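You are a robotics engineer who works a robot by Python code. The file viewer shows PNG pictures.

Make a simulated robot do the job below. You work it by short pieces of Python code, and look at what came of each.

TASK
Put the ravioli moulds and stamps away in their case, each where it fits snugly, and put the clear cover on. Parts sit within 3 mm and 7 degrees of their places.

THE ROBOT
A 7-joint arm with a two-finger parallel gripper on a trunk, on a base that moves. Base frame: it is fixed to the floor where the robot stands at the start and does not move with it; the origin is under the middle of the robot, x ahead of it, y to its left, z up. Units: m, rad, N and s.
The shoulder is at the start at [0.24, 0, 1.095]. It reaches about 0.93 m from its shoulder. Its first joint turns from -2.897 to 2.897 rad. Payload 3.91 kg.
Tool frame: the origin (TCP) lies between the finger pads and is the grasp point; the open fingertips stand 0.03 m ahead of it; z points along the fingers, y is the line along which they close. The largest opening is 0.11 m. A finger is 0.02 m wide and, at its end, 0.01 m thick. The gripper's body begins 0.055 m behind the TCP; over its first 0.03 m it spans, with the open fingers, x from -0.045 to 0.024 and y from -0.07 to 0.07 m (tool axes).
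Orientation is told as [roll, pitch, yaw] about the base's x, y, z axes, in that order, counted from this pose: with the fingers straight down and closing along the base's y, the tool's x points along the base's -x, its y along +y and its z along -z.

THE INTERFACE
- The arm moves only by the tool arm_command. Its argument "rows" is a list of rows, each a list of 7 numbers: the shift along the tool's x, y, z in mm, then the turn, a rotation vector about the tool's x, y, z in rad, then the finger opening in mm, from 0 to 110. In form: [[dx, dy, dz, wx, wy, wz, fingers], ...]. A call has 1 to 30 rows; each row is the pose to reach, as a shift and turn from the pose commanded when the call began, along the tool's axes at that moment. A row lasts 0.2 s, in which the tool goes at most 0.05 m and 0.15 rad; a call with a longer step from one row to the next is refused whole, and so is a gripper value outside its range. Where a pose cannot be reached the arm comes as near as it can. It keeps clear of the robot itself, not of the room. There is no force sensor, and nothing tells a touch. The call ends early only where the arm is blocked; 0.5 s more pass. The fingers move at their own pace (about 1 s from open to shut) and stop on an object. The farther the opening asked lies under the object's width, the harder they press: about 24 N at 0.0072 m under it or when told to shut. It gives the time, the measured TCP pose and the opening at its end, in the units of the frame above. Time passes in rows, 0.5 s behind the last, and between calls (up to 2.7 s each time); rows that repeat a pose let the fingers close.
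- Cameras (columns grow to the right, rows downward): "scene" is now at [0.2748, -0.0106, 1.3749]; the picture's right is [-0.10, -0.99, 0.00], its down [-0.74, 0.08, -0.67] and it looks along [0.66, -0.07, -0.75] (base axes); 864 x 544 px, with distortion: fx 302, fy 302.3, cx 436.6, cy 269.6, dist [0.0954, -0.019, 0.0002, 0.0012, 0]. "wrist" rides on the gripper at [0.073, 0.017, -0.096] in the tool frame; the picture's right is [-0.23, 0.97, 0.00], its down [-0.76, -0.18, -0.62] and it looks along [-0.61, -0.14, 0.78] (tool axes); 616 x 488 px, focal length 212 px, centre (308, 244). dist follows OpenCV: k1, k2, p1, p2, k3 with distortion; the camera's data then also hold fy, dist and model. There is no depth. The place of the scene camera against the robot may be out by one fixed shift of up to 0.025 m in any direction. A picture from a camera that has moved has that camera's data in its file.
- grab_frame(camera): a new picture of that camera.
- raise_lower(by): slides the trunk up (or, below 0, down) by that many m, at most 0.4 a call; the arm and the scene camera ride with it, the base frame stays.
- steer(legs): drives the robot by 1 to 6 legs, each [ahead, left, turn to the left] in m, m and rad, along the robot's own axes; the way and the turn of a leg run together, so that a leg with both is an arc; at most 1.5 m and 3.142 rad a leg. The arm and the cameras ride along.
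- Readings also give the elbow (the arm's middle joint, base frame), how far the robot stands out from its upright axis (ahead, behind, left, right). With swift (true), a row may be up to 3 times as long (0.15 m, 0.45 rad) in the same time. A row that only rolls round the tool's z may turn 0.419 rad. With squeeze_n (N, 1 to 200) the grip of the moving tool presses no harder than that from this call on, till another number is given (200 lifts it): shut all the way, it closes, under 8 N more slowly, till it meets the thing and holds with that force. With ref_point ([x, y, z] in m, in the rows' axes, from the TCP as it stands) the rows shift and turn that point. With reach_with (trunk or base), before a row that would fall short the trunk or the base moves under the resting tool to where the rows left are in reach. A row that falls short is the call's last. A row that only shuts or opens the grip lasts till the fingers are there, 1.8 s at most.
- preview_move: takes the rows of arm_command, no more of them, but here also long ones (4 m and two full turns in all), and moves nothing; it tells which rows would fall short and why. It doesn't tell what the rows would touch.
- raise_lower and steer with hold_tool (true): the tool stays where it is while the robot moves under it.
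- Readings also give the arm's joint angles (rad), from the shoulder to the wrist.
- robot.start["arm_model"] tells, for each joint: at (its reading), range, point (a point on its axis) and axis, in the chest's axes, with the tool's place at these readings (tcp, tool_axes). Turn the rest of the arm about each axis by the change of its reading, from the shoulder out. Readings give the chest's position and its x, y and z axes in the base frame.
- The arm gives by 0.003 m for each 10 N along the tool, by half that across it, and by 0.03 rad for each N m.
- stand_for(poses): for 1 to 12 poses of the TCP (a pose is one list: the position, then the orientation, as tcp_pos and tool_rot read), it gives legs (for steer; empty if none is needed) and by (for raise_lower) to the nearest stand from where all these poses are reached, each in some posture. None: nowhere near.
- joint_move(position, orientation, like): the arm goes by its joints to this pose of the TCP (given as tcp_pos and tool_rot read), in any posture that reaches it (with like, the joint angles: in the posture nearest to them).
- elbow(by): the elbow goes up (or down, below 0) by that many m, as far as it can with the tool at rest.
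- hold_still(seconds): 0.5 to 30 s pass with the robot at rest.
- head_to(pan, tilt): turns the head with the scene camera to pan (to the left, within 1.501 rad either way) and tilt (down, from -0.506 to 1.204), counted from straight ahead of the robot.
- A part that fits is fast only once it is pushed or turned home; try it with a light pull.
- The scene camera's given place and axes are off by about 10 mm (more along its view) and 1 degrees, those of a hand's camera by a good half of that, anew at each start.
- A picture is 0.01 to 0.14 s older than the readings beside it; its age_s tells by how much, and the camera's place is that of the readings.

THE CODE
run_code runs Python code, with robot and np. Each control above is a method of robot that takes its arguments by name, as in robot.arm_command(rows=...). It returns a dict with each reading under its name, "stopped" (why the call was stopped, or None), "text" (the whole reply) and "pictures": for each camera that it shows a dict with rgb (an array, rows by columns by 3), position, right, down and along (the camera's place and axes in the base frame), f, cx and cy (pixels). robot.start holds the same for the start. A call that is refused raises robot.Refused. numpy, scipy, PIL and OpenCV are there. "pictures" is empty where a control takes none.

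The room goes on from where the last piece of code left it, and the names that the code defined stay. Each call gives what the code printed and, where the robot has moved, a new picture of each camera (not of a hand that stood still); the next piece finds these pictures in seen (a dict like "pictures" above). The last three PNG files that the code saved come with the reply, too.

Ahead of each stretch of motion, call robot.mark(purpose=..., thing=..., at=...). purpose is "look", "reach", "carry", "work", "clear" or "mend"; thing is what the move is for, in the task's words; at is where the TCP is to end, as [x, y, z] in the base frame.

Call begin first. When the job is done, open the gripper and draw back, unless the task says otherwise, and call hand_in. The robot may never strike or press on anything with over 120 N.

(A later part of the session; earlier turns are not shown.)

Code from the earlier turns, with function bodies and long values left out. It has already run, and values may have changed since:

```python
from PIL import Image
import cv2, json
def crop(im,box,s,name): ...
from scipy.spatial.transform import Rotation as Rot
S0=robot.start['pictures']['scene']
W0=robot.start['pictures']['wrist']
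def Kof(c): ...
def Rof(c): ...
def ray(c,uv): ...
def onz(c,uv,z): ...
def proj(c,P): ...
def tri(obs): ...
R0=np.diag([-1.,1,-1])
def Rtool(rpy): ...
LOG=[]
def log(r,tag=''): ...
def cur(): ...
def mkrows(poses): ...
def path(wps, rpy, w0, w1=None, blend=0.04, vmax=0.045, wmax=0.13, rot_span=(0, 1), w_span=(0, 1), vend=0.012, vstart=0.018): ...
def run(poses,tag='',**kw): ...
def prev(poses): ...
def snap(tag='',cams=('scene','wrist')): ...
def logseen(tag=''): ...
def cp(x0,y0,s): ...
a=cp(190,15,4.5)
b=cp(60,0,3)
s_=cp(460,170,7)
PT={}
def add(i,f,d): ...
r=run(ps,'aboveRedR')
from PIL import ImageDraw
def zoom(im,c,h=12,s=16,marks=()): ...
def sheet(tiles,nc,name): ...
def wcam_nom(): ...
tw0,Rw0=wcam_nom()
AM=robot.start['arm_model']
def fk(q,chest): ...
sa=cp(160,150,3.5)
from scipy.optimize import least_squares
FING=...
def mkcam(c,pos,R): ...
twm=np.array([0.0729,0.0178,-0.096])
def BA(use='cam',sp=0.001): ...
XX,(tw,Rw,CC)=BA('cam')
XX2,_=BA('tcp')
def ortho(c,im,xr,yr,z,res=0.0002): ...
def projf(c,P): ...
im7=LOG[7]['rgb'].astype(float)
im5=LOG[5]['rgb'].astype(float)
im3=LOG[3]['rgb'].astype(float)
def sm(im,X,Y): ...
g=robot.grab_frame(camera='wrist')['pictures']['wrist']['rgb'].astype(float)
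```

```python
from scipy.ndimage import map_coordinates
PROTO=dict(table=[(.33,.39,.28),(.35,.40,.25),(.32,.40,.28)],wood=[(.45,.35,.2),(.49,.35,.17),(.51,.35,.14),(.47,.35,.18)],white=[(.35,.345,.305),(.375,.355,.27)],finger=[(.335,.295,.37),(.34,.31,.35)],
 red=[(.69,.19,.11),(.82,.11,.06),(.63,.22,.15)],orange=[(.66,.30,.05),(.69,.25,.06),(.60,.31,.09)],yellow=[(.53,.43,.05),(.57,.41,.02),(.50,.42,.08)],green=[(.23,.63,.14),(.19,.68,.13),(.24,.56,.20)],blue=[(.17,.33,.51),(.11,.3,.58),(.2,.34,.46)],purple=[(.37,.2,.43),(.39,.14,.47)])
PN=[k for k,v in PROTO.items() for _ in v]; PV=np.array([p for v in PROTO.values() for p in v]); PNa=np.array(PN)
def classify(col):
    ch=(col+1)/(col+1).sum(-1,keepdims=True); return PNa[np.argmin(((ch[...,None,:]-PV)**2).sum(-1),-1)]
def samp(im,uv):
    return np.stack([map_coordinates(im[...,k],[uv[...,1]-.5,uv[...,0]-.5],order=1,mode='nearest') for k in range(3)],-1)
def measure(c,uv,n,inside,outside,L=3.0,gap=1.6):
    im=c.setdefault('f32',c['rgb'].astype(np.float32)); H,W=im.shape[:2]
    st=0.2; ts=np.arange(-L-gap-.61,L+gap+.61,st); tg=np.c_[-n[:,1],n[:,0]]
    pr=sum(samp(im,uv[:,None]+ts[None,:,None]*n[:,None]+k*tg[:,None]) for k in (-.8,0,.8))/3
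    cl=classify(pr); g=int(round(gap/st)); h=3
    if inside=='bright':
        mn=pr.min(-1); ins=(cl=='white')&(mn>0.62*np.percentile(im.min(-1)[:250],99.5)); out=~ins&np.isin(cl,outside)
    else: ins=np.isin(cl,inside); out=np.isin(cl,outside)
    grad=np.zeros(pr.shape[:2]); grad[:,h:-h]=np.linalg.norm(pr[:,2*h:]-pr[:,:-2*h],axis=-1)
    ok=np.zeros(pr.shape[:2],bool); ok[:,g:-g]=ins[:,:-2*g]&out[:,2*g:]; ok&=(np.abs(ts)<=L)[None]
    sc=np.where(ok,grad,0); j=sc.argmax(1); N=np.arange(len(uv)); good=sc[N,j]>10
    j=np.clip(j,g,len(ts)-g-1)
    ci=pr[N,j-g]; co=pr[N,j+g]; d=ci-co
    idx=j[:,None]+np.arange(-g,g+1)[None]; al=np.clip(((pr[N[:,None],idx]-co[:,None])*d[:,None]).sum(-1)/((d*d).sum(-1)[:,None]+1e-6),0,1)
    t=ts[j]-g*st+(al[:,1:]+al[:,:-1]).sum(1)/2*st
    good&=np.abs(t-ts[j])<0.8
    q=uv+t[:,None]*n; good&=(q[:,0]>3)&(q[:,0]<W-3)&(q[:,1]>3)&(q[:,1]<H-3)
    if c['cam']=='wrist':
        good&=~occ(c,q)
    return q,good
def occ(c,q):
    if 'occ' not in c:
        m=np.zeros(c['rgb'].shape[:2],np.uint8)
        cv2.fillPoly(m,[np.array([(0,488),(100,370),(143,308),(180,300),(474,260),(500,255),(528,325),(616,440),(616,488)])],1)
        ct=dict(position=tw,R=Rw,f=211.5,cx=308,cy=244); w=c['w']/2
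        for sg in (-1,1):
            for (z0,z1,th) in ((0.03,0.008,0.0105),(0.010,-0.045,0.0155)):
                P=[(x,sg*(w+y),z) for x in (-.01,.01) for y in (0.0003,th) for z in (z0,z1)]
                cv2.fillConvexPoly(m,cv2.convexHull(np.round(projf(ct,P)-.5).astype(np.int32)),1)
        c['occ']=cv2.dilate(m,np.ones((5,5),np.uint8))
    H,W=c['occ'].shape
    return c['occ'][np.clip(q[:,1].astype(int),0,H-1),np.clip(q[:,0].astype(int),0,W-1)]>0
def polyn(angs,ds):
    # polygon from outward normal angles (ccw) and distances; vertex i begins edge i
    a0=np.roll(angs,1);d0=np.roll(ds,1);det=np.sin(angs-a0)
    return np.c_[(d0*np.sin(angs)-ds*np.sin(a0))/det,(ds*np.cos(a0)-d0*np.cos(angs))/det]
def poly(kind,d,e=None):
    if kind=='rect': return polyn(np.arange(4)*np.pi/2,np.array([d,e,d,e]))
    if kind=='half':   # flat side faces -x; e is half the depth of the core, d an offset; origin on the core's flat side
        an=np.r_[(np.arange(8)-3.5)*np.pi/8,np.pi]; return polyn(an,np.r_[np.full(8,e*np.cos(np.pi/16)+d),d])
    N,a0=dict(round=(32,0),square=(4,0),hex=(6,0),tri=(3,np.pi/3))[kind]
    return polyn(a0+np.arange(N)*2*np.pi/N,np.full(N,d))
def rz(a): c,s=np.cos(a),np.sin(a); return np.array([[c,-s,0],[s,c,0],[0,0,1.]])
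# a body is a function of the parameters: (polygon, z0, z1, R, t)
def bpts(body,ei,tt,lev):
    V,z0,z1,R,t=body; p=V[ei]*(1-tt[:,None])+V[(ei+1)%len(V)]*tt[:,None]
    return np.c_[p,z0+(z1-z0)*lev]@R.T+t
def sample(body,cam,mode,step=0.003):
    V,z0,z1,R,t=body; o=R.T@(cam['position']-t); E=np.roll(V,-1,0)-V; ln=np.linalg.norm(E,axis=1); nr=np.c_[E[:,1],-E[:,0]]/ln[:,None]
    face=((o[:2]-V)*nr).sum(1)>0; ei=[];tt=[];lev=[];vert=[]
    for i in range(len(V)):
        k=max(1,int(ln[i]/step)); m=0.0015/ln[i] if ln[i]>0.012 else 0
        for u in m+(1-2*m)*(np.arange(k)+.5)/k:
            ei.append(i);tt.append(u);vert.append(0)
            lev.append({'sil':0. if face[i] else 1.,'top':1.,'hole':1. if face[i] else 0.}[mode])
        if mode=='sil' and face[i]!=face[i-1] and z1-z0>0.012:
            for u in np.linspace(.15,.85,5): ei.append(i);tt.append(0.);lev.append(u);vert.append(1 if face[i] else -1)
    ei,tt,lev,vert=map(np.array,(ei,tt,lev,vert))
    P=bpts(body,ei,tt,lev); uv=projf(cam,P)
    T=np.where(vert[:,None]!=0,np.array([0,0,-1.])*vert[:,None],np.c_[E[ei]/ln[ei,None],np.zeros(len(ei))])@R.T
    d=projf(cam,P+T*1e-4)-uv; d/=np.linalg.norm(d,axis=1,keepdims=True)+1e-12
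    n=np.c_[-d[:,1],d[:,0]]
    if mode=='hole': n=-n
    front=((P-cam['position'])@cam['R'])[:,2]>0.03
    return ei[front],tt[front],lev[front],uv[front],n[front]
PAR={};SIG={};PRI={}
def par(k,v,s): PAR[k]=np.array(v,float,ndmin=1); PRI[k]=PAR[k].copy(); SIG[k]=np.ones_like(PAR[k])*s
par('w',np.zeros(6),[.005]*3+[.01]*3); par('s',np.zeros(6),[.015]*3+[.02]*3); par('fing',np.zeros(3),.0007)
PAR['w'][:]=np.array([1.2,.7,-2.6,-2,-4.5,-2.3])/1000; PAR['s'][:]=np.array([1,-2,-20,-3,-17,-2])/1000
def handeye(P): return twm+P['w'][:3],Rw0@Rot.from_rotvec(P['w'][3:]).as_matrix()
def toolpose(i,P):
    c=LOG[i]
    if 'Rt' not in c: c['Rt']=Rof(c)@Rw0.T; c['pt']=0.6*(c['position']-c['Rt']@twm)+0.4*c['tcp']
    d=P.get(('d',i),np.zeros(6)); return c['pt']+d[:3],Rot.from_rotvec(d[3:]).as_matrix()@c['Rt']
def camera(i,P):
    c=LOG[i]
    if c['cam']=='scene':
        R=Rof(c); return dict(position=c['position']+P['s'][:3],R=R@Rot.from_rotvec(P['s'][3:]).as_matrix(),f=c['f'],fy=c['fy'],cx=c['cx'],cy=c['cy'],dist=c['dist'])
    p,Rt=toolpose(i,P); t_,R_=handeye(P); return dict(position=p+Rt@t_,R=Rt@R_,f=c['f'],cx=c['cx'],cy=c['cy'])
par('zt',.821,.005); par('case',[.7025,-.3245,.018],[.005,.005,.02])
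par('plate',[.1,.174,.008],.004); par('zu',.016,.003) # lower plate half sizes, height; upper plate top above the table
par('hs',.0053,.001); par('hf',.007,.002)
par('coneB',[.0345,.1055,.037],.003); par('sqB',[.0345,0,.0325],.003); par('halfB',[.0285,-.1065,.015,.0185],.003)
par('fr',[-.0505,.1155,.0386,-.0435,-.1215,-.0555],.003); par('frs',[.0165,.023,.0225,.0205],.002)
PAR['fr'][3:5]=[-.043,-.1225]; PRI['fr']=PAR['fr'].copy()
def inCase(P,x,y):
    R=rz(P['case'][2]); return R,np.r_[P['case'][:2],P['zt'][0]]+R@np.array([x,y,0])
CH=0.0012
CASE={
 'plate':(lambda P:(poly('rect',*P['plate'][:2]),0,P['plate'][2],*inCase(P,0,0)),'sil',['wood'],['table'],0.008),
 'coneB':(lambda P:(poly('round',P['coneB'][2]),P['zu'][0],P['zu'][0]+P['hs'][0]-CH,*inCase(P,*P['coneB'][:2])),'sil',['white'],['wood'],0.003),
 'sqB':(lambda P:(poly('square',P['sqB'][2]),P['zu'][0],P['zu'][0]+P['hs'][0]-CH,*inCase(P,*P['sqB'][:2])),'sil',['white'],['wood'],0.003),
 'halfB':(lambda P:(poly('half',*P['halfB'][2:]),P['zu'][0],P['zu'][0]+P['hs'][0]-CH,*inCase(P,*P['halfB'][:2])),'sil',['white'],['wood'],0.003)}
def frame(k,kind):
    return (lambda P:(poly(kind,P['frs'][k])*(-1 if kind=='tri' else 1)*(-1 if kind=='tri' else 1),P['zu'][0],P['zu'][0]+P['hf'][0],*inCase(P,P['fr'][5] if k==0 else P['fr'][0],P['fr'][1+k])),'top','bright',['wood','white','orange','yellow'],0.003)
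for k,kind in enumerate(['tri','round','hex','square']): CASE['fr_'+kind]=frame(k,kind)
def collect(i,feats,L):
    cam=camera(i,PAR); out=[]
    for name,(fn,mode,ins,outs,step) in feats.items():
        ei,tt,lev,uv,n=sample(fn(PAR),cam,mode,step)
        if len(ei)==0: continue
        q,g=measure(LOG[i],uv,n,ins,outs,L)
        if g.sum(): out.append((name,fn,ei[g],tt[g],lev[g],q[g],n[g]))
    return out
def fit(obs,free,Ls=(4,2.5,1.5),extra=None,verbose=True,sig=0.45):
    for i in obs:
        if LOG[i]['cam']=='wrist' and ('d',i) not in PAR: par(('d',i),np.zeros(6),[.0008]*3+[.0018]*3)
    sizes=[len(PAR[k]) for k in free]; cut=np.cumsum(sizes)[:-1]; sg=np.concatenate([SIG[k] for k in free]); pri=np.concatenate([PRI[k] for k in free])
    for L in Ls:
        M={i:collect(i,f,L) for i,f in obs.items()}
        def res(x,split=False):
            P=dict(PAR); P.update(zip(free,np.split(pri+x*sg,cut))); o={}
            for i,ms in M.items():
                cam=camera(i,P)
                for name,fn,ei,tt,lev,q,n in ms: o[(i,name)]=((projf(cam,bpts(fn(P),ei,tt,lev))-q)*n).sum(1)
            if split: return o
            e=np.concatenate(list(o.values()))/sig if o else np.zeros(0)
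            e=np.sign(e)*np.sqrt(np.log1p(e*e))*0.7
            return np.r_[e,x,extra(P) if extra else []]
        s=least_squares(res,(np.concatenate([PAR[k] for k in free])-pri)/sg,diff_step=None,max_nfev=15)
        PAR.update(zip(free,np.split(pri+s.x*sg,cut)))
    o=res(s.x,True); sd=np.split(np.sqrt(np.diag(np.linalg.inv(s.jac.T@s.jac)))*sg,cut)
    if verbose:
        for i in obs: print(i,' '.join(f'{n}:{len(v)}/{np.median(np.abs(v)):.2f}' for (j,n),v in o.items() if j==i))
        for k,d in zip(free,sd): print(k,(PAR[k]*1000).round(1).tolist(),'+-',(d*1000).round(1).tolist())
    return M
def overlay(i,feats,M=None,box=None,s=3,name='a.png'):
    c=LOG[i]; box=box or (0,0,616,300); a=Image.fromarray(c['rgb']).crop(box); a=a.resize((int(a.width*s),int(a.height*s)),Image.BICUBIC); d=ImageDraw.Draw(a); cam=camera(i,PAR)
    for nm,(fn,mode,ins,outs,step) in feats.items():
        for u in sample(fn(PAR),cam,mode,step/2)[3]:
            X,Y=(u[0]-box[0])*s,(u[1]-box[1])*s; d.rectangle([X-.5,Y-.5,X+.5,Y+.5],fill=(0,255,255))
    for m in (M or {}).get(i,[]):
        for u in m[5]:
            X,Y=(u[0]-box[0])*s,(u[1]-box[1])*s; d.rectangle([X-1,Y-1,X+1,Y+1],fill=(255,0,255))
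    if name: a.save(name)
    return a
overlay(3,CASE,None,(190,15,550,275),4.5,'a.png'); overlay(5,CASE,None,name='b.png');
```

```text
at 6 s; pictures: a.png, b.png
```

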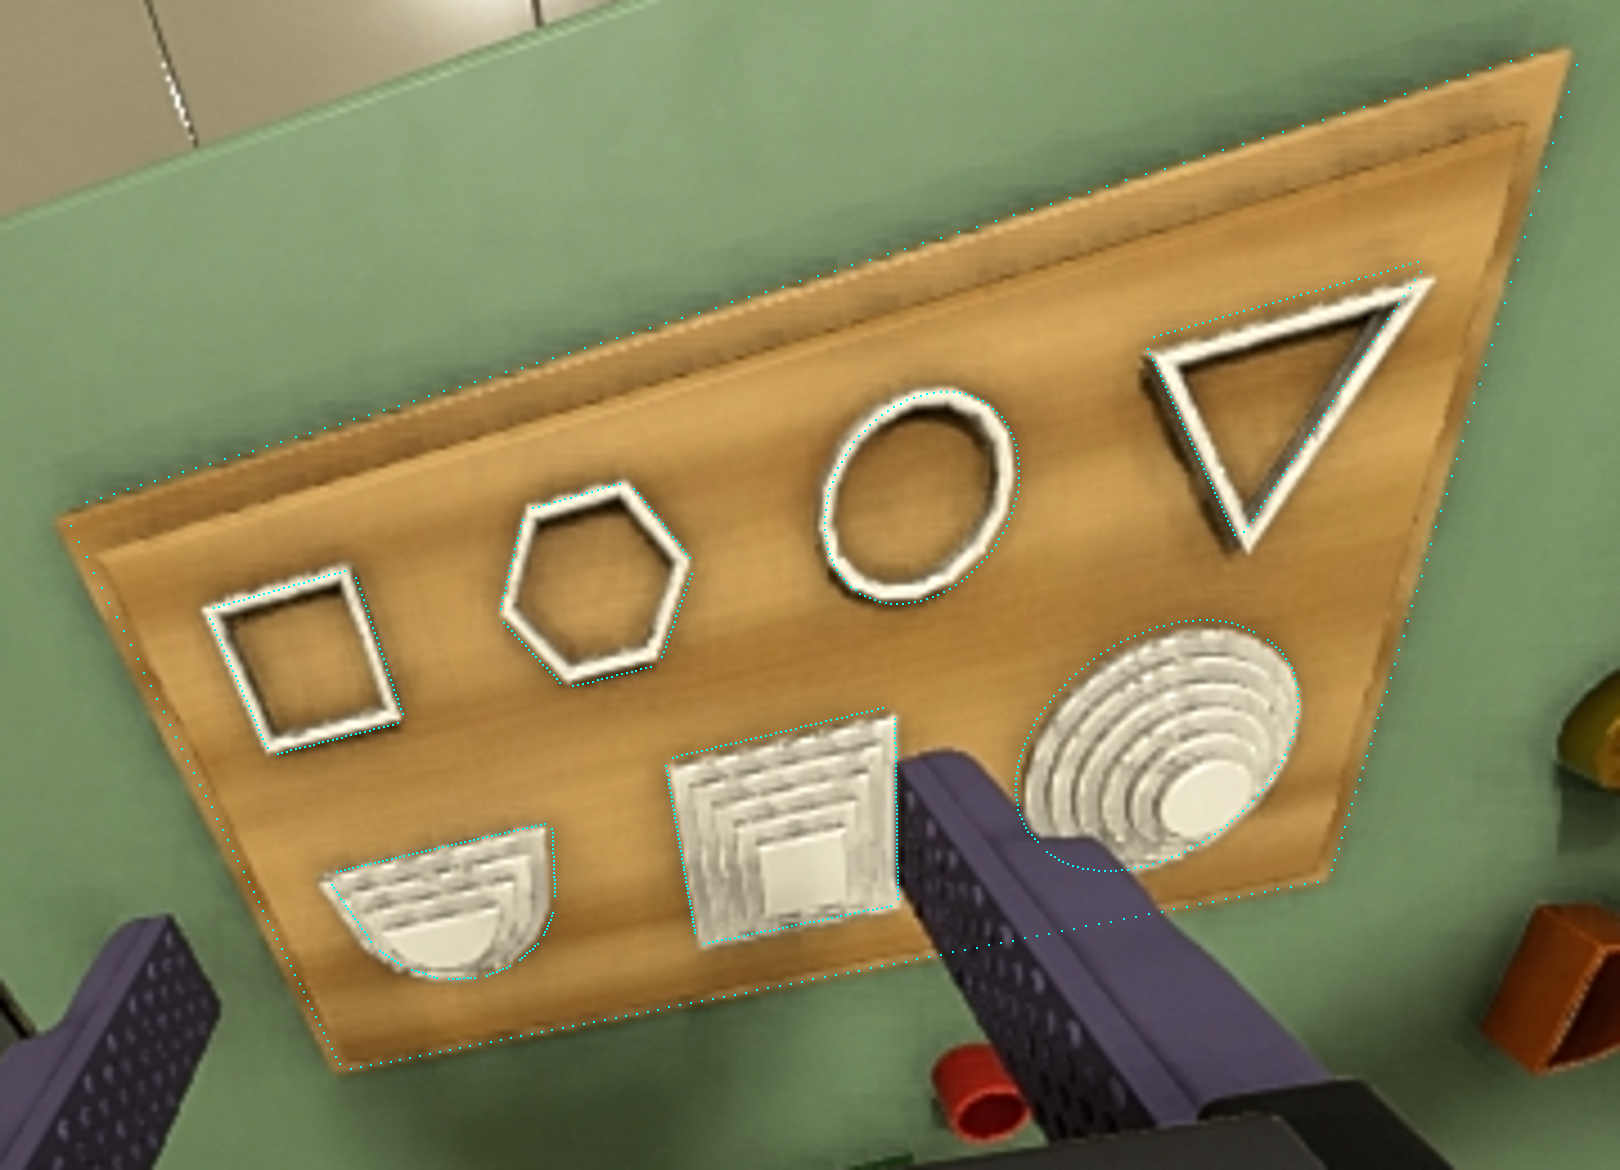

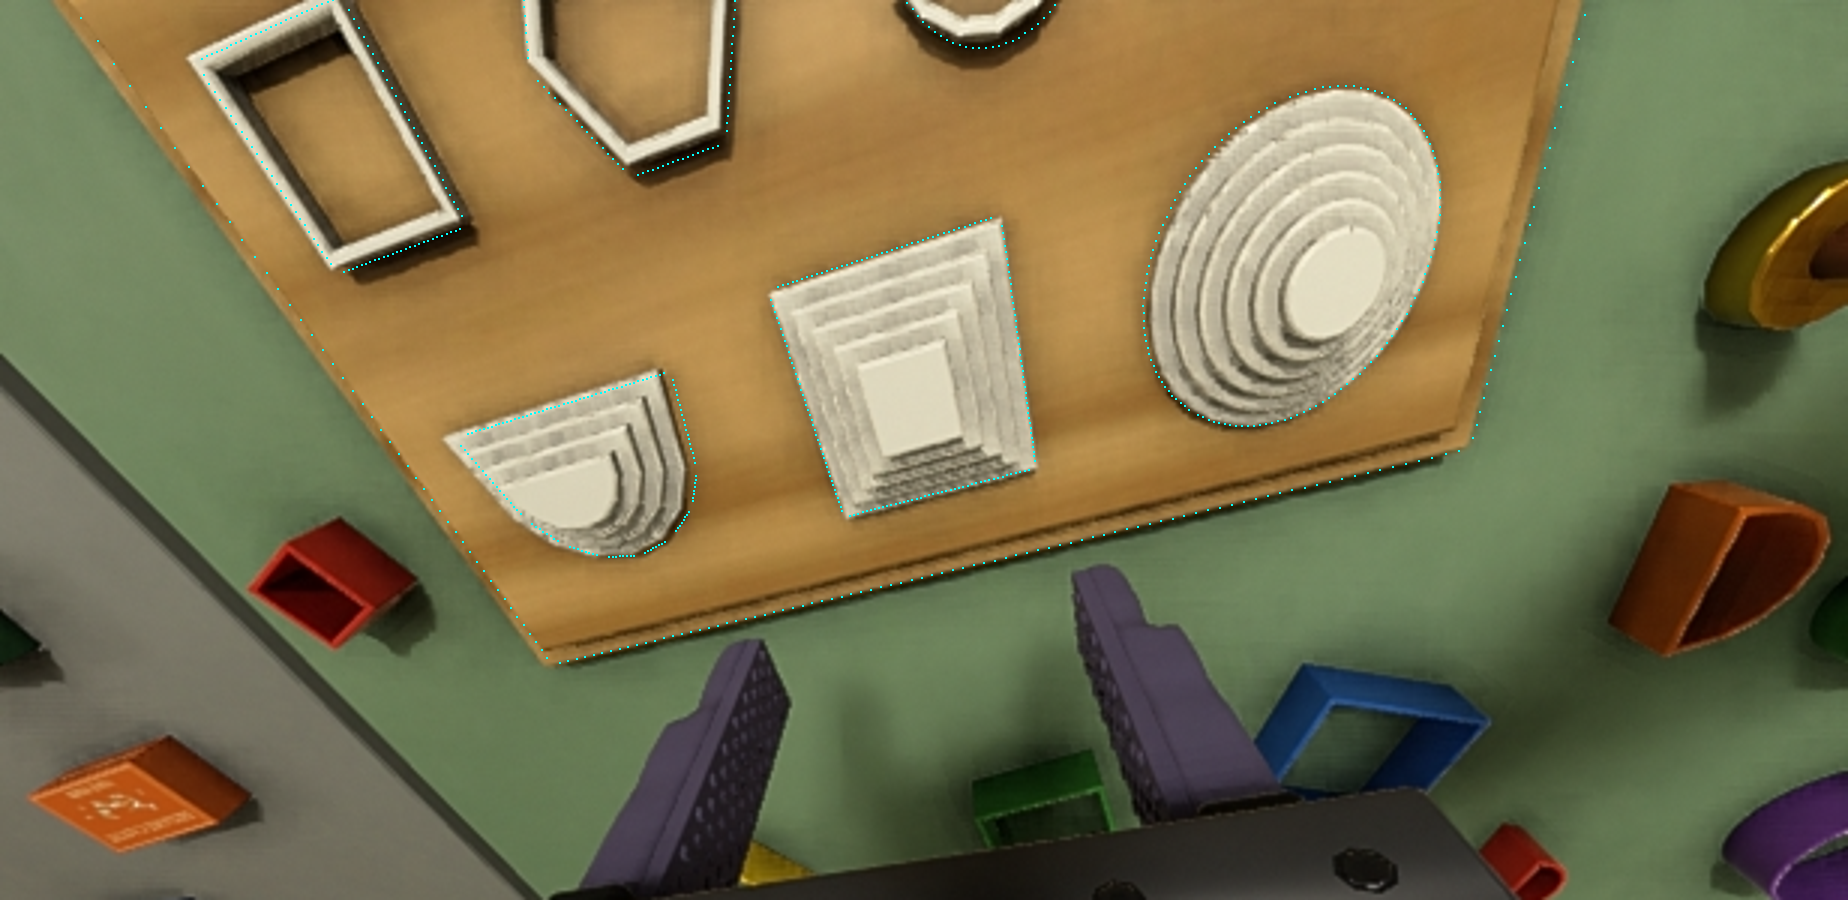

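```python
par('H',.025,.002); par('wall',.002,.0005); par('tops',[.0112,.0115],.001)
sc=camera(0,PAR); scd=mkcam(S0,sc['position'],sc['R'])
def sz(pts,f=sa,z=.846): return onz(scd,[f(*p) for p in pts],z)[:,:2]
MO={}
def addm(n,kind,col,xy,yaw,d):
    MO[n]=dict(kind=kind,col=col); par(n,[xy[0],xy[1],yaw],[.01,.01,.3 if kind!='round' else 1e-4]); par(n+'_d',d,.003)
for k,(col,p) in enumerate([('red',(1232,256)),('orange',(863,576)),('yellow',(515,608)),('green',(829,256)),('blue',(300,576)),('purple',(772,146))]):
    addm('R%d'%k,'round',col,sz([p])[0],0,.0142+.005*k)
def sqinit(Q):
    c=Q.mean(0); E=np.roll(Q,-1,0)-Q; an=np.angle(np.exp(4j*np.arctan2(E[:,1],E[:,0])).sum())/4; return c,an,np.linalg.norm(E,axis=1).mean()/2
c5=camera(5,PAR); c5=mkcam(LOG[5],c5['position'],c5['R'])
for k,(col,Q) in enumerate([('red',onz(c5,[b(*p) for p in [(70,590),(110,545),(193,610),(156,648)]],.846)[:,:2]),('orange',sz([(1273,103),(1323,99),(1338,123),(1286,128)])),('yellow',sz([(1029,105),(1091,103),(1098,134),(1034,137)])),('green',sz([(1216,174),(1288,163),(1322,202),(1248,214)])),('blue',sz([(1063,182),(1152,194),(1136,243),(1039,233)]))]):
    c,an,h=sqinit(Q); print(col,c,an,h); addm('S%d'%k,'square',col,c,an,.0155+.005*k)
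for k,(col,Q) in enumerate([('red',sz([(972,129),(967,163)])),('orange',sz([(975,257),(985,303)])),('yellow',sz([(916,247),(752,171)],s_)),('green',sz([(741,450),(843,388)]))]):
    E=Q[1]-Q[0]; nr=np.array([E[1],-E[0]])/np.linalg.norm(E); d=.003+.005*k
    print(col,Q.mean(0),nr,np.linalg.norm(E)); addm('D%d'%k,'half',col,Q.mean(0)+nr*d,np.arctan2(nr[1],nr[0]),d)
ALLC=['table','wood','white','red','orange','yellow','green','blue','purple']
def mpoly(n,P,inner=False):
    return poly(MO[n]['kind'],P[n+'_d'][0]-(P['wall'][0] if inner else 0),P['halfB'][3])
def mfeat(n,pose=None,holes=True):
    col=MO[n]['col']; outs=[c for c in ALLC if c!=col and not (col in('orange','yellow','red') and c in('orange','yellow','red'))]
    ins=[col]
    if pose is None: pose=lambda P:(rz(P[n][2]),np.r_[P[n][:2],P['zt'][0]])
    f={n:(lambda P:(mpoly(n,P),0,P['H'][0],*pose(P)),'sil',ins,outs,0.003)}
    if holes: f[n+'h']=(lambda P:(mpoly(n,P,True),0,P['H'][0],*pose(P)),'hole',ins,outs,0.003)
    return f
def MF(*ns,**kw):
    f={}
    for n in ns: f.update(mfeat(n,**kw))
    return f
overlay(0,MF(*MO,holes=False),None,(200,160,680,360),3.7,'a.png'); overlay(7,MF(*MO,holes=False),None,name='b.png');
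```

```text
red [ 0.75355119 -0.5509525 ] 0.36207677106690406 0.01453373788781762
orange [ 1.04136686 -0.35919038] 0.023440256460472184 0.020058012386974865
yellow [ 1.0571975 -0.1569454] -0.04124914320129234 0.025162185063021307
green [ 0.94429576 -0.30194423] 0.17167128282798666 0.028427982088723727
blue [ 0.92911922 -0.16499503] -0.35400820599237637 0.034166009404750376
red [ 1.02801907 -0.07469629] [0.1739969 0.9847462] 0.04831485530331764
orange [ 0.86081102 -0.0673242 ] [-0.04744217  0.99887399] 0.05104744463790497
yellow [ 0.94245589 -0.45536257] [ 0.59800432 -0.80149288] 0.06925163392731494
green [0.73833119 0.06523169] [-0.80485963 -0.59346522] 0.07968374481791236
at 6 s; pictures: a.png, b.png
```

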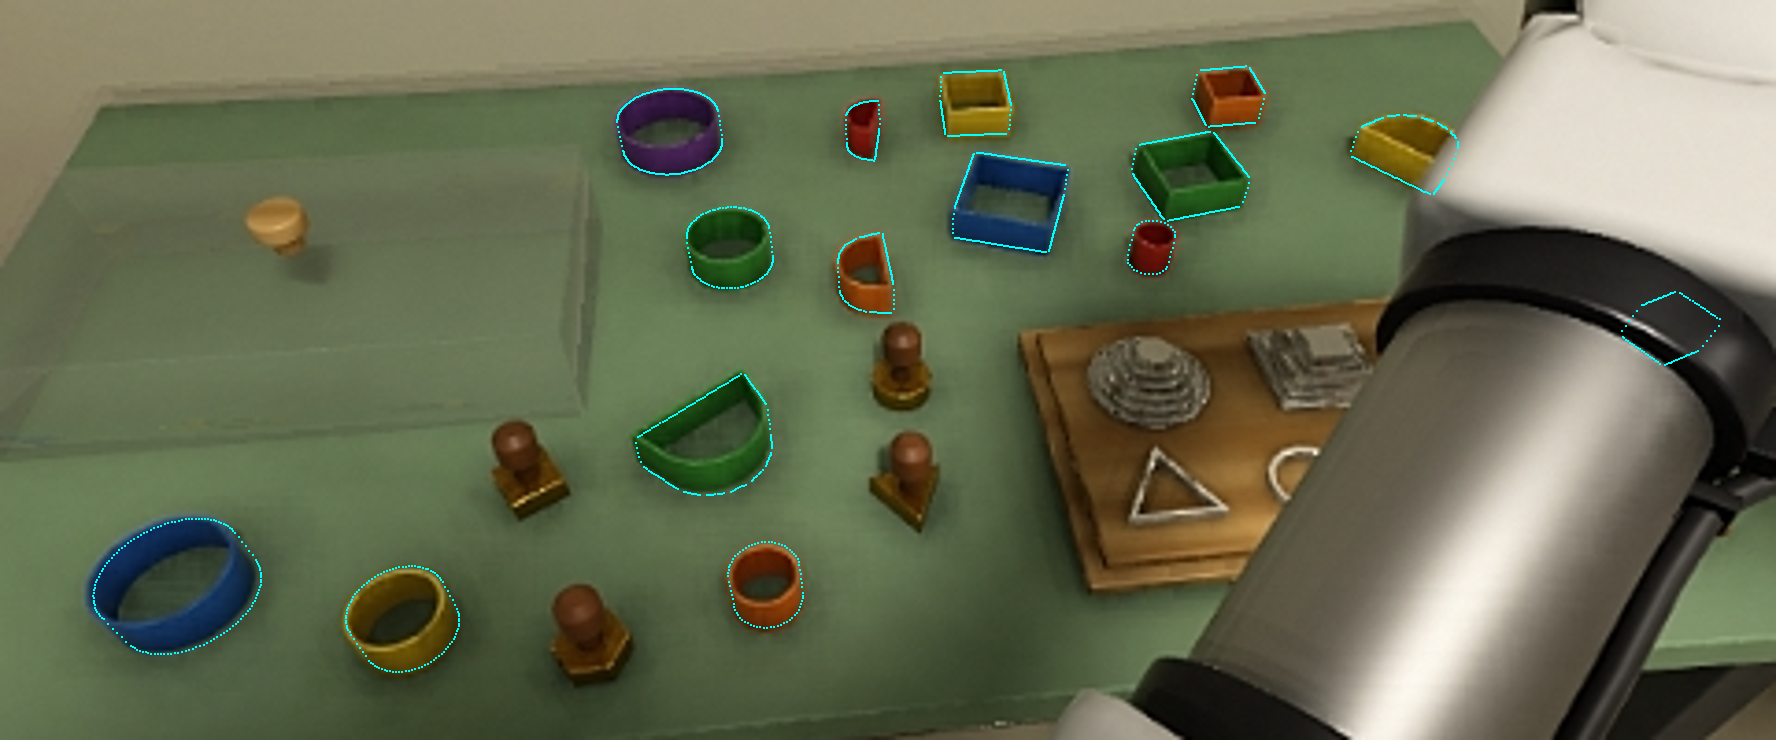

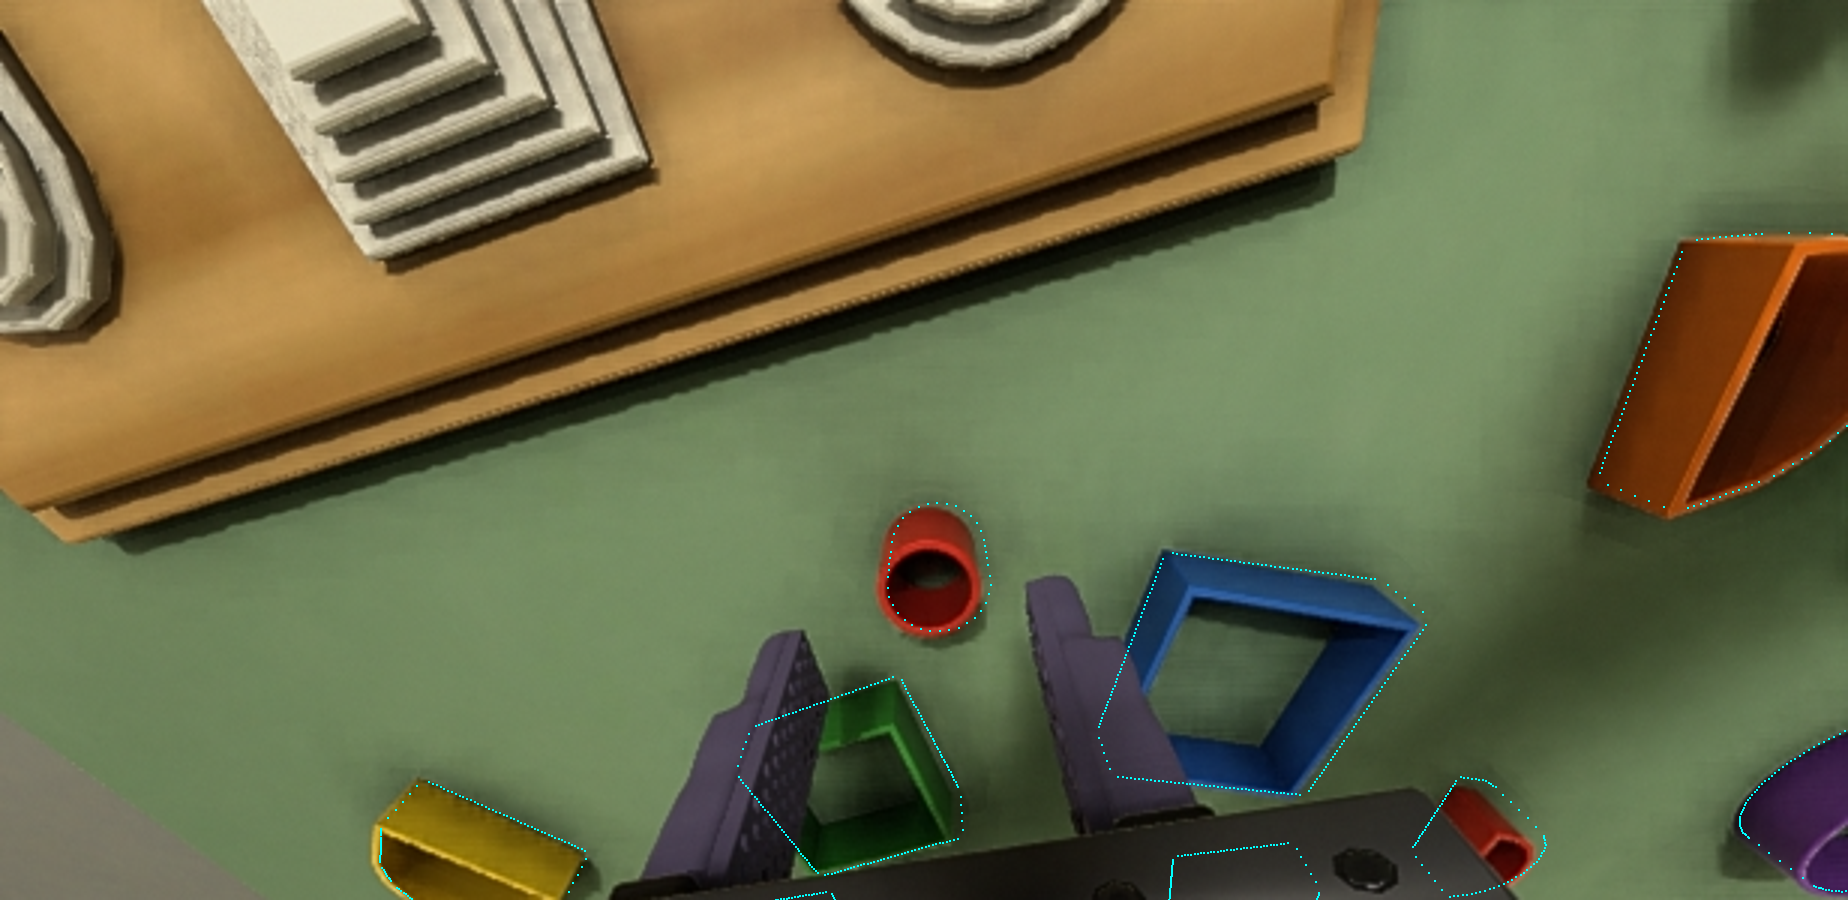

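```python
import time
def fingres(P):
    t_,R_=handeye(P); ct=dict(position=t_,R=R_,f=211.5,cx=308,cy=244); f=P['fing']
    Q=np.array([[sx*(0.01+f[0]),sg*(LOG[i]['w']/2+f[1]),0.03+f[2]] for i,sg,sx,uv in FING])
    return ((projf(ct,Q)-np.array([x[3] for x in FING]))/0.35).ravel()
def topres(P):
    o=[]
    for k,(sx,sy) in dict(pFR=(-1,-1),pFL=(-1,1),pBL=(1,1),pBR=(1,-1)).items():
        R,t=inCase(P,P['sqB'][0]+sx*P['tops'][1],P['sqB'][1]+sy*P['tops'][1]); X=t+[0,0,P['zu'][0]+5*P['hs'][0]]
        for i in (3,5): o+=list((projf(camera(i,P),X)[0]-PT[k][i])/0.5)
    R,t=inCase(P,*P['coneB'][:2]); X=t+[0,0,P['zu'][0]+6*P['hs'][0]]
    for i in (3,5): o+=list((projf(camera(i,P),X)[0]-PT['cone'][i])/0.6)
    return np.array(o)
ex=lambda P:np.r_[fingres(P),topres(P)]
PL={'plate':CASE['plate']}
OBS={0:MF(*[n for n in MO if n not in('S0','D2')],holes=False),2:{**PL,**MF('S0','D2','R0','S1','S3',holes=False)},3:{**CASE,**MF('R0','D1','R3','R5',holes=False)},5:{**CASE,**MF('S0','D1','S4','S3','D0','R5',holes=False)},7:{**CASE,**MF('R0','S4','S3','D2','D1','D0','R5')},1:MF('R5','R3','D3','R1',holes=False)}
GL=['w','s','fing','zt','case','plate','zu','hs','hf','coneB','sqB','halfB','fr','frs','H','wall','tops']
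t0=time.time()
for i in (1,3,5,7): par(('d',i),np.zeros(6),[.0008]*3+[.0018]*3)
M=fit(OBS,GL+[('d',i) for i in (1,3,5,7)]+list(MO)+[n+'_d' for n in MO],Ls=(5,3,2,1.5),extra=ex); print(time.time()-t0)
overlay(3,OBS[3],M,(190,15,616,320),4,'a.png'); overlay(5,OBS[5],M,name='b.png'); overlay(7,OBS[7],M,name='c.png');
```

```text
0 R0:42/0.17 R1:41/0.23 R2:42/0.25 R3:42/0.16 R4:74/0.08 R5:74/0.16 S1:60/0.13 S2:69/0.31 S3:90/0.11 S4:102/0.09 D0:42/0.10 D1:59/0.37 D3:80/0.10
2 plate:124/0.79 S0:46/0.16 D2:72/0.38 R0:42/0.24 S1:60/0.14 S3:90/0.08
3 plate:123/0.10 coneB:47/0.25 sqB:65/0.32 halfB:65/0.24 fr_tri:54/0.08 fr_round:32/0.17 fr_hex:48/0.07 fr_square:52/0.09 R0:19/0.23 D1:58/0.14 R3:30/0.34 R5:70/0.08
5 plate:78/0.07 coneB:64/0.24 sqB:84/0.10 halfB:66/0.15 fr_round:6/0.48 fr_hex:25/0.10 fr_square:47/0.07 S0:46/0.20 D1:58/0.16 S4:48/0.17 S3:41/0.13 D0:6/0.64 R5:32/0.13
7 plate:23/0.17 coneB:13/0.20 sqB:39/0.26 halfB:19/0.43 R0:42/0.19 R0h:11/0.11 S4:65/0.25 S4h:46/0.10 S3:31/0.12 S3h:28/0.11 D2:52/0.15 D2h:13/0.88 D1:43/0.19 D1h:5/0.75 R5:21/0.09
1 R5:49/0.08 R3:42/0.20 D3:55/0.11 R1:18/0.08
w [0.9, 0.9, -2.8, 0.1, -6.2, -3.2] +- [0.5, 0.3, 1.0, 1.5, 1.4, 1.5]
s [4.1, -1.2, -22.3, -0.9, -12.5, 1.4] +- [1.6, 2.1, 2.0, 1.9, 2.5, 1.6]
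fing [-0.4, 0.7, -0.0] +- [0.1, 0.3, 0.7]
zt [820.0] +- [1.3]
case [702.5, -327.2, 21.7] +- [0.6, 0.5, 2.0]
plate [99.1, 173.9, 11.2] +- [0.3, 0.5, 0.4]
zu [21.7] +- [0.4]
hs [4.3] +- [0.1]
hf [4.6] +- [0.4]
coneB [34.6, 107.7, 35.7] +- [0.2, 0.3, 0.1]
sqB [34.4, 2.9, 31.9] +- [0.1, 0.2, 0.1]
halfB [25.9, -105.8, 14.4, 18.7] +- [0.2, 0.3, 0.2, 0.3]
fr [-52.2, 119.8, 39.7, -40.0, -119.8, -52.2] +- [0.2, 0.4, 0.3, 0.2, 0.4, 0.2]
frs [16.4, 22.6, 21.5, 20.3] +- [0.1, 0.1, 0.1, 0.1]
H [25.1] +- [0.2]
wall [2.5] +- [0.1]
tops [11.2, 11.8] +- [1.0, 0.1]
('d', 1) [-0.2, -0.2, 0.0, -0.3, 1.1, -0.8] +- [0.8, 0.8, 0.7, 1.5, 1.3, 1.2]
('d', 3) [0.5, 0.4, 0.0, -0.3, 0.5, 1.1] +- [0.5, 0.5, 0.5, 1.1, 1.2, 1.0]
('d', 5) [-0.0, 0.0, 0.6, 0.3, -0.6, 0.1] +- [0.5, 0.5, 0.5, 1.1, 1.2, 1.0]
('d', 7) [-0.4, -0.0, -0.5, 0.2, -0.9, -0.3] +- [0.6, 0.5, 0.5, 1.1, 1.2, 1.0]
R0 [867.4, -257.2, -0.0] +- [0.8, 0.6, 0.1]
R1 [613.6, 21.3, 0.0] +- [1.1, 1.2, 0.1]
R2 [614.2, 211.2, -0.0] +- [1.4, 1.7, 0.1]
R3 [899.0, 39.9, 0.0] +- [1.2, 1.2, 0.1]
R4 [653.1, 335.0, 0.0] +- [1.6, 2.1, 0.1]
R5 [1045.2, 85.9, -0.0] +- [1.4, 1.4, 0.1]
S0 [752.7, -552.8, 358.3] +- [0.8, 1.0, 15.6]
S1 [1039.8, -362.3, 44.4] +- [1.3, 0.9, 23.9]
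S2 [1054.1, -160.3, -30.5] +- [1.5, 1.0, 31.0]
S3 [944.5, -304.5, 138.2] +- [1.0, 0.6, 5.8]
S4 [928.6, -167.7, -394.4] +- [1.0, 0.7, 4.1]
D0 [1033.5, -75.4, 1312.7] +- [1.5, 1.1, 36.3]
D1 [860.9, -60.8, 1595.9] +- [0.9, 0.9, 6.0]
D2 [948.9, -466.8, -941.0] +- [1.1, 0.9, 14.2]
D3 [730.1, 54.4, -2530.2] +- [1.1, 1.2, 14.2]
R0_d [14.2] +- [0.1]
R1_d [18.4] +- [0.3]
R2_d [22.2] +- [0.3]
R3_d [28.8] +- [0.2]
R4_d [34.1] +- [0.2]
R5_d [38.6] +- [0.2]
S0_d [14.8] +- [0.1]
S1_d [20.0] +- [0.2]
S2_d [22.6] +- [0.4]
S3_d [30.2] +- [0.1]
S4_d [35.4] +- [0.1]
D0_d [2.7] +- [0.4]
D1_d [8.3] +- [0.2]
D2_d [12.6] +- [0.3]
D3_d [17.7] +- [0.3]
130.62379097938538
at 6 s; pictures: a.png, b.png, c.png
```

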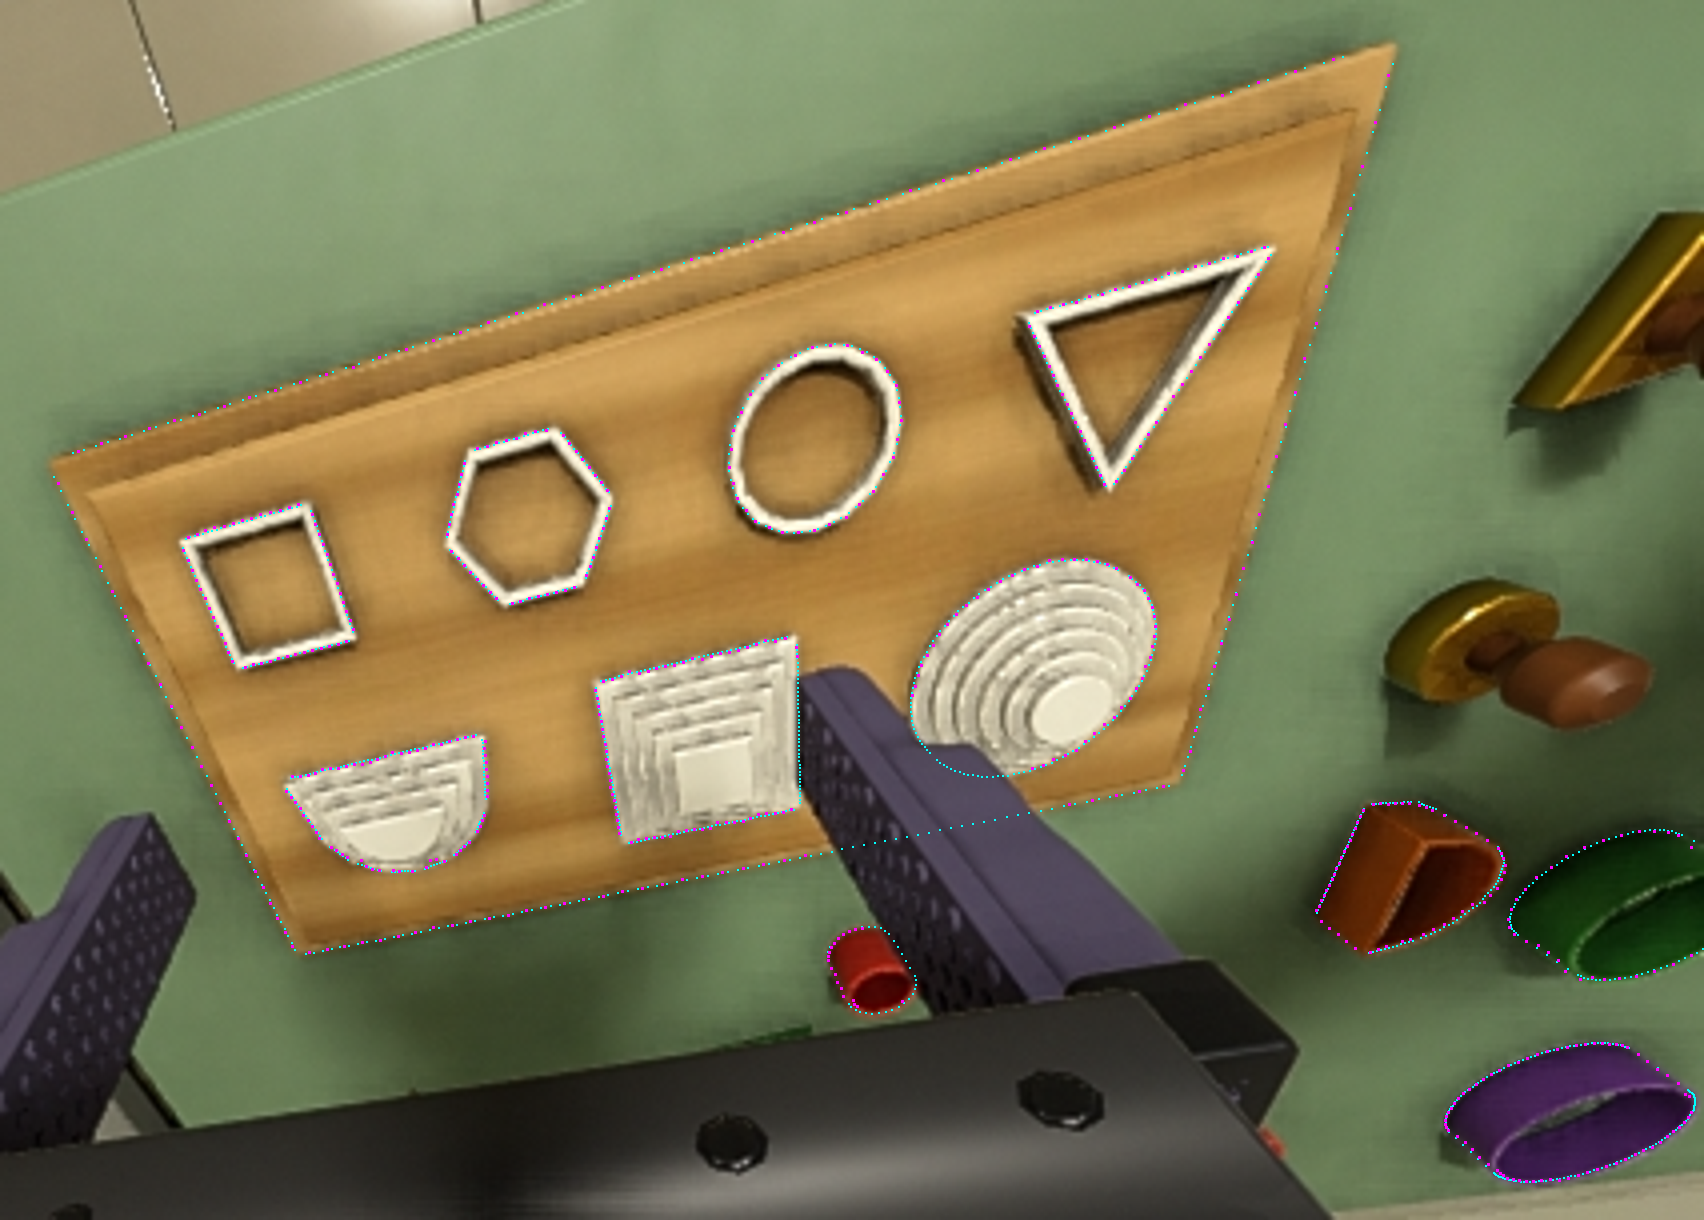

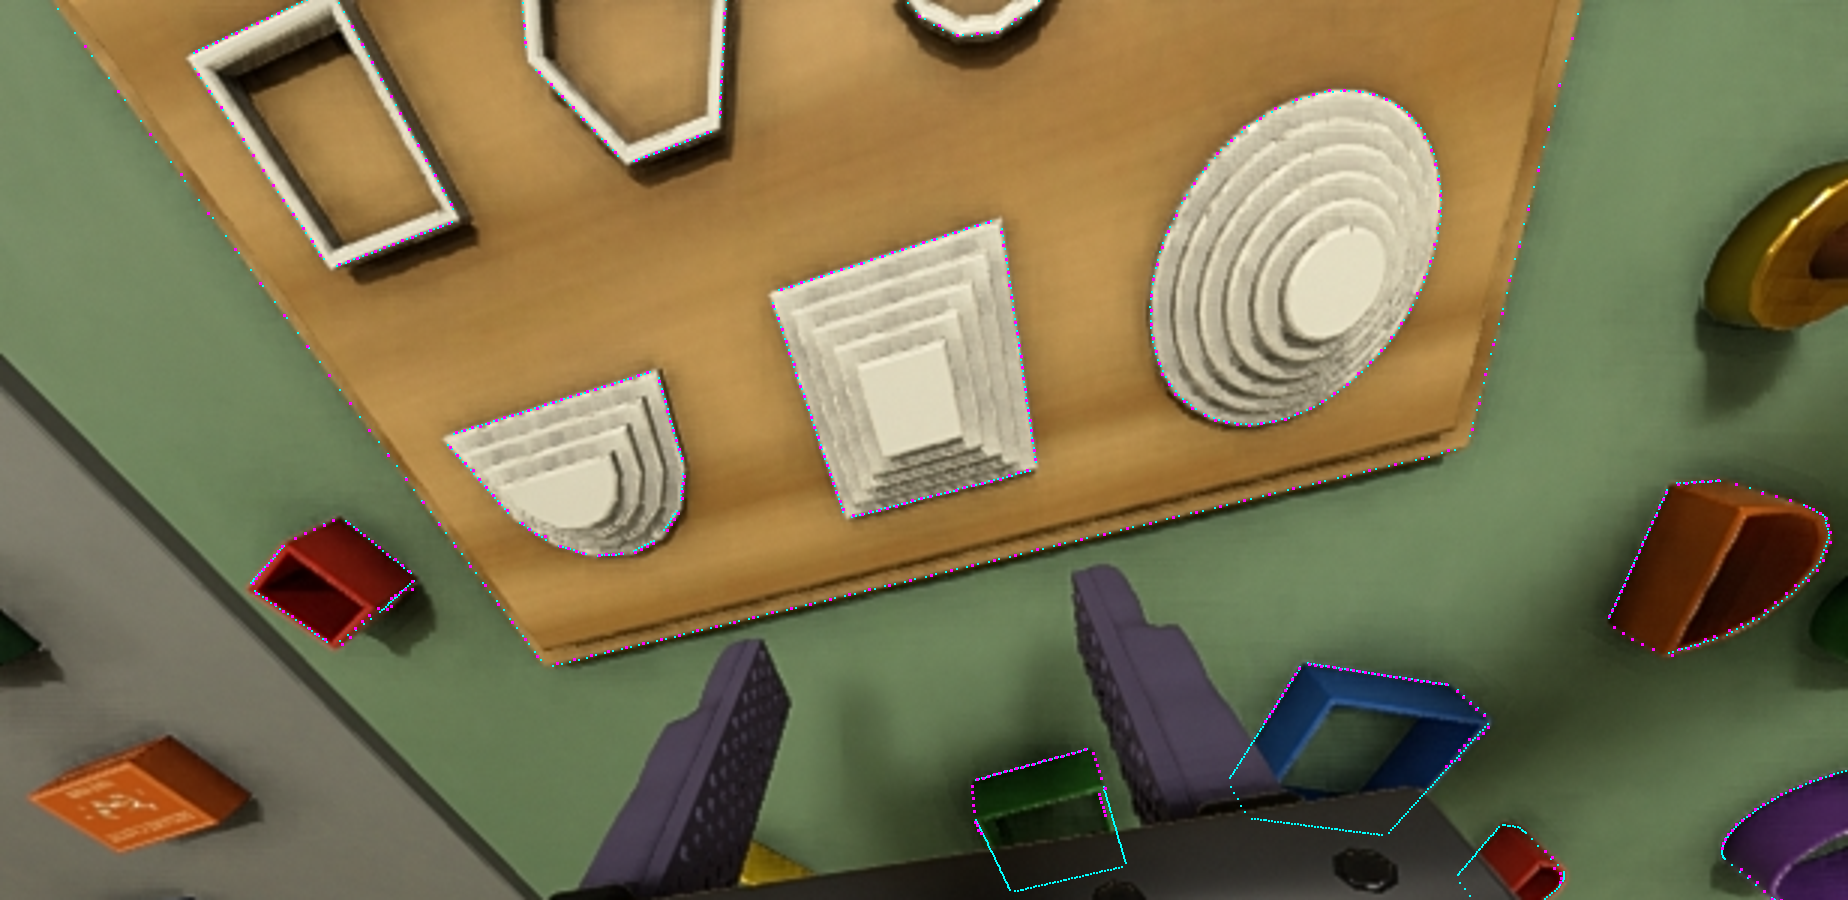

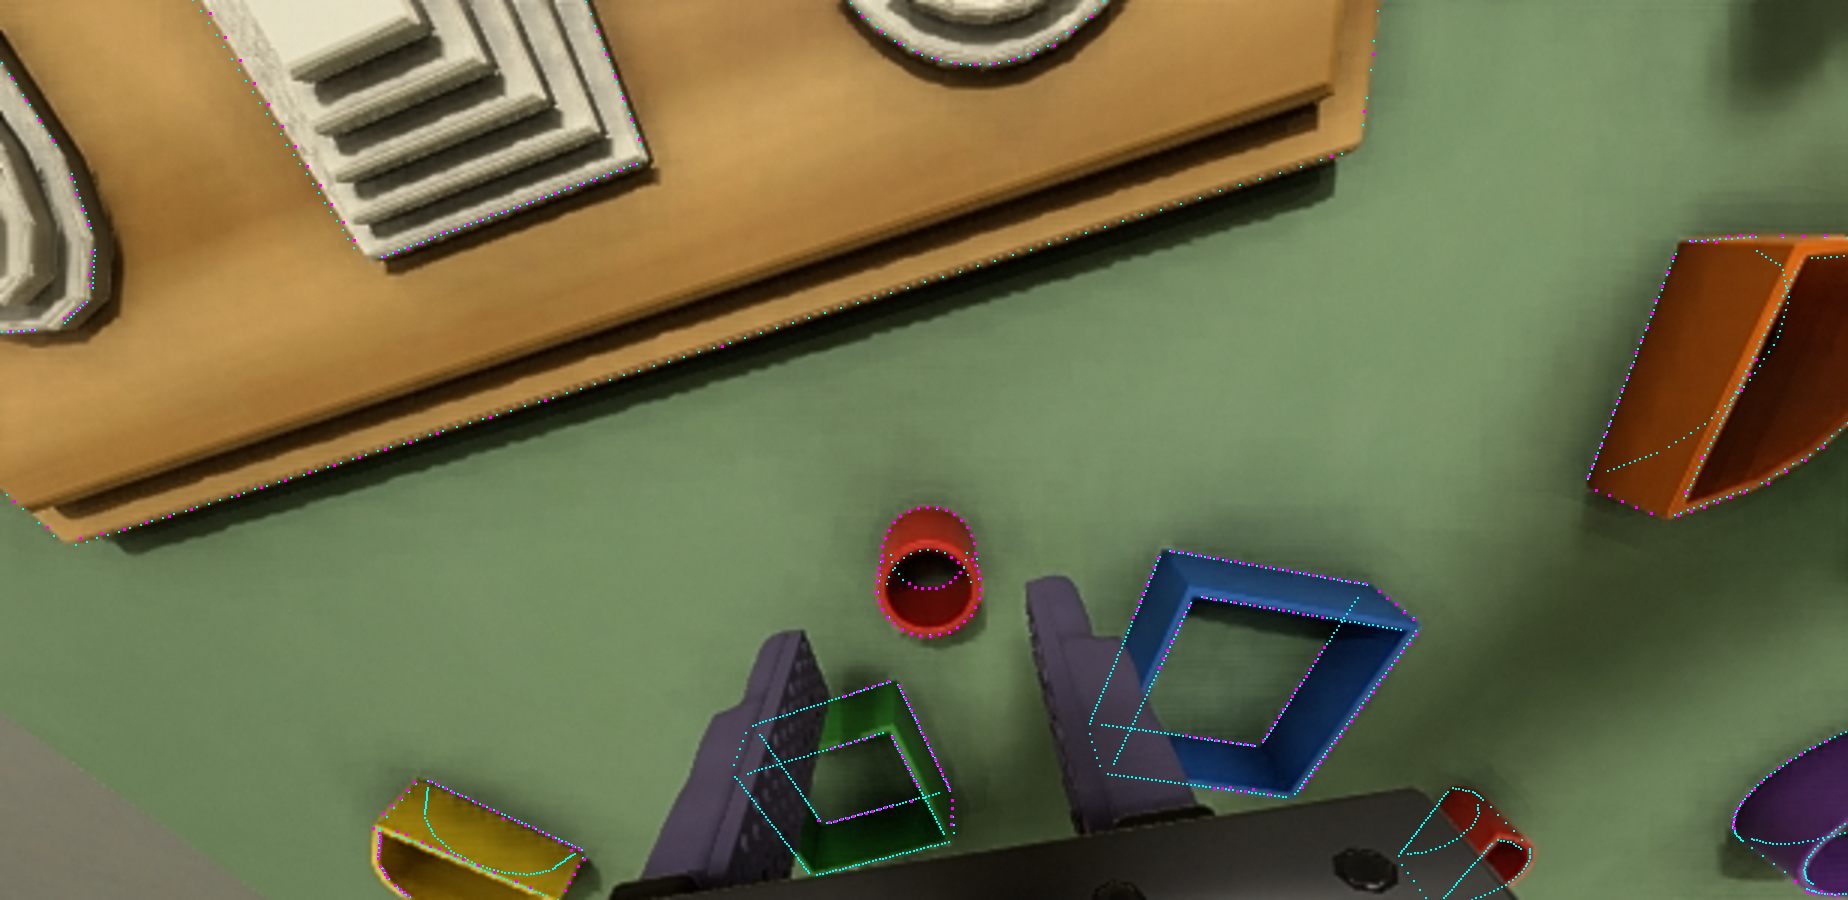

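```python
c7=cp(0,0,7)
ob=[]
for k,p in enumerate([(862,598),(826,517),(783,414),(738,302),(683,180)]): ob.append((7,k,1,-1,c7(*p)))
for k,p in enumerate([(1510,378),(1402,312),(1280,237),(1138,148),(984,53)]): ob.append((7,k,1,1,c7(*p)))
for k,p in enumerate([(821,218),(807,250),(794,283),(779,310),(765,340)]): ob.append((5,k,-1,1,b(*p)))
for k,p in enumerate([(590,294),(612,313),(633,331),(656,349),(678,364)]): ob.append((5,k,-1,-1,b(*p)))
ob+=[(5,0,1,1,b(857,469)),(5,0,1,-1,b(668,519)),(5,4,1,1,b(782,438)),(5,4,1,-1,b(703,461))]
for k,p in enumerate([(895,713),(883,741),(870,768),(857,798),(844,828)]): ob.append((3,k,-1,1,a(*p)))
for k,p in enumerate([(668,767),(688,785),(711,804),(734,826),(757,847)]): ob.append((3,k,-1,-1,a(*p)))
ob+=[(3,0,1,-1,a(699,950))]
def rs(x):
    o=[]
    for i,k,sx,sy,uv in ob:
        s=x[2]-k*x[3]; R,t=inCase(PAR,x[0]+sx*s,x[1]+sy*s); o+=list(projf(camera(i,PAR),t+[0,0,x[4]+k*x[5]])[0]-uv)
    return np.array(o)
s=least_squares(rs,[.0344,.003,.032,.005,.024,.005],x_scale=.001); print((s.x*1000).round(2),s.fun.std()); print(s.fun.reshape(-1,2).round(1).tolist())
for nm,o in dict(uBL=[(7,b(1151,95)),(5,b(1276,428))],uBR=[(7,(11.5,169.5)),(5,b(364,647))],uFL=[(3,a(1522,122))]).items():
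    if len(o)>1:
        X,e=tri([(mkcam(LOG[i],camera(i,PAR)['position'],camera(i,PAR)['R']),uv) for i,uv in o]); R,t=inCase(PAR,0,0); print(nm,(R.T@(X-t)*1000).round(1),e)
crop(LOG[5]['rgb'],(240,60,360,185),10,'a.png'); crop(LOG[5]['rgb'],(50,0,180,100),12,'b.png')
```

```text
[34.59  3.03 31.96  5.02 22.81  4.97] 0.5963096162313557
[[0.4, 1.7], [0.3, 0.8], [0.5, 1.4], [0.2, 1.2], [0.3, 0.1], [-0.0, -0.6], [-0.6, -0.7], [-0.9, -0.6], [-0.5, 0.2], [-0.8, 0.3], [-0.0, 0.1], [-0.0, -0.5], [-0.4, -1.4], [-0.1, -0.3], [-0.1, -0.3], [0.5, -0.2], [0.1, -0.7], [0.2, -0.8], [-0.3, -0.7], [-0.2, 0.5], [-0.1, -0.5], [-0.4, -0.7], [0.8, -1.0], [0.1, -1.3], [0.1, 0.6], [-0.1, 0.6], [-0.1, 0.8], [-0.1, 0.3], [-0.1, -0.1], [0.4, 0.5], [0.8, 0.7], [0.6, 0.7], [0.4, 0.1], [0.3, -0.2], [0.4, -0.7]]
uBL [ 89.2 164.4  17.3] [array([ 0.5, -0.4]), array([-0.4,  0.2])]
uBR [  88.4 -165.2   15.1] [array([-0.1,  0.3]), array([ 0.1, -0.2])]
at 6 s; pictures: a.png, b.png
```

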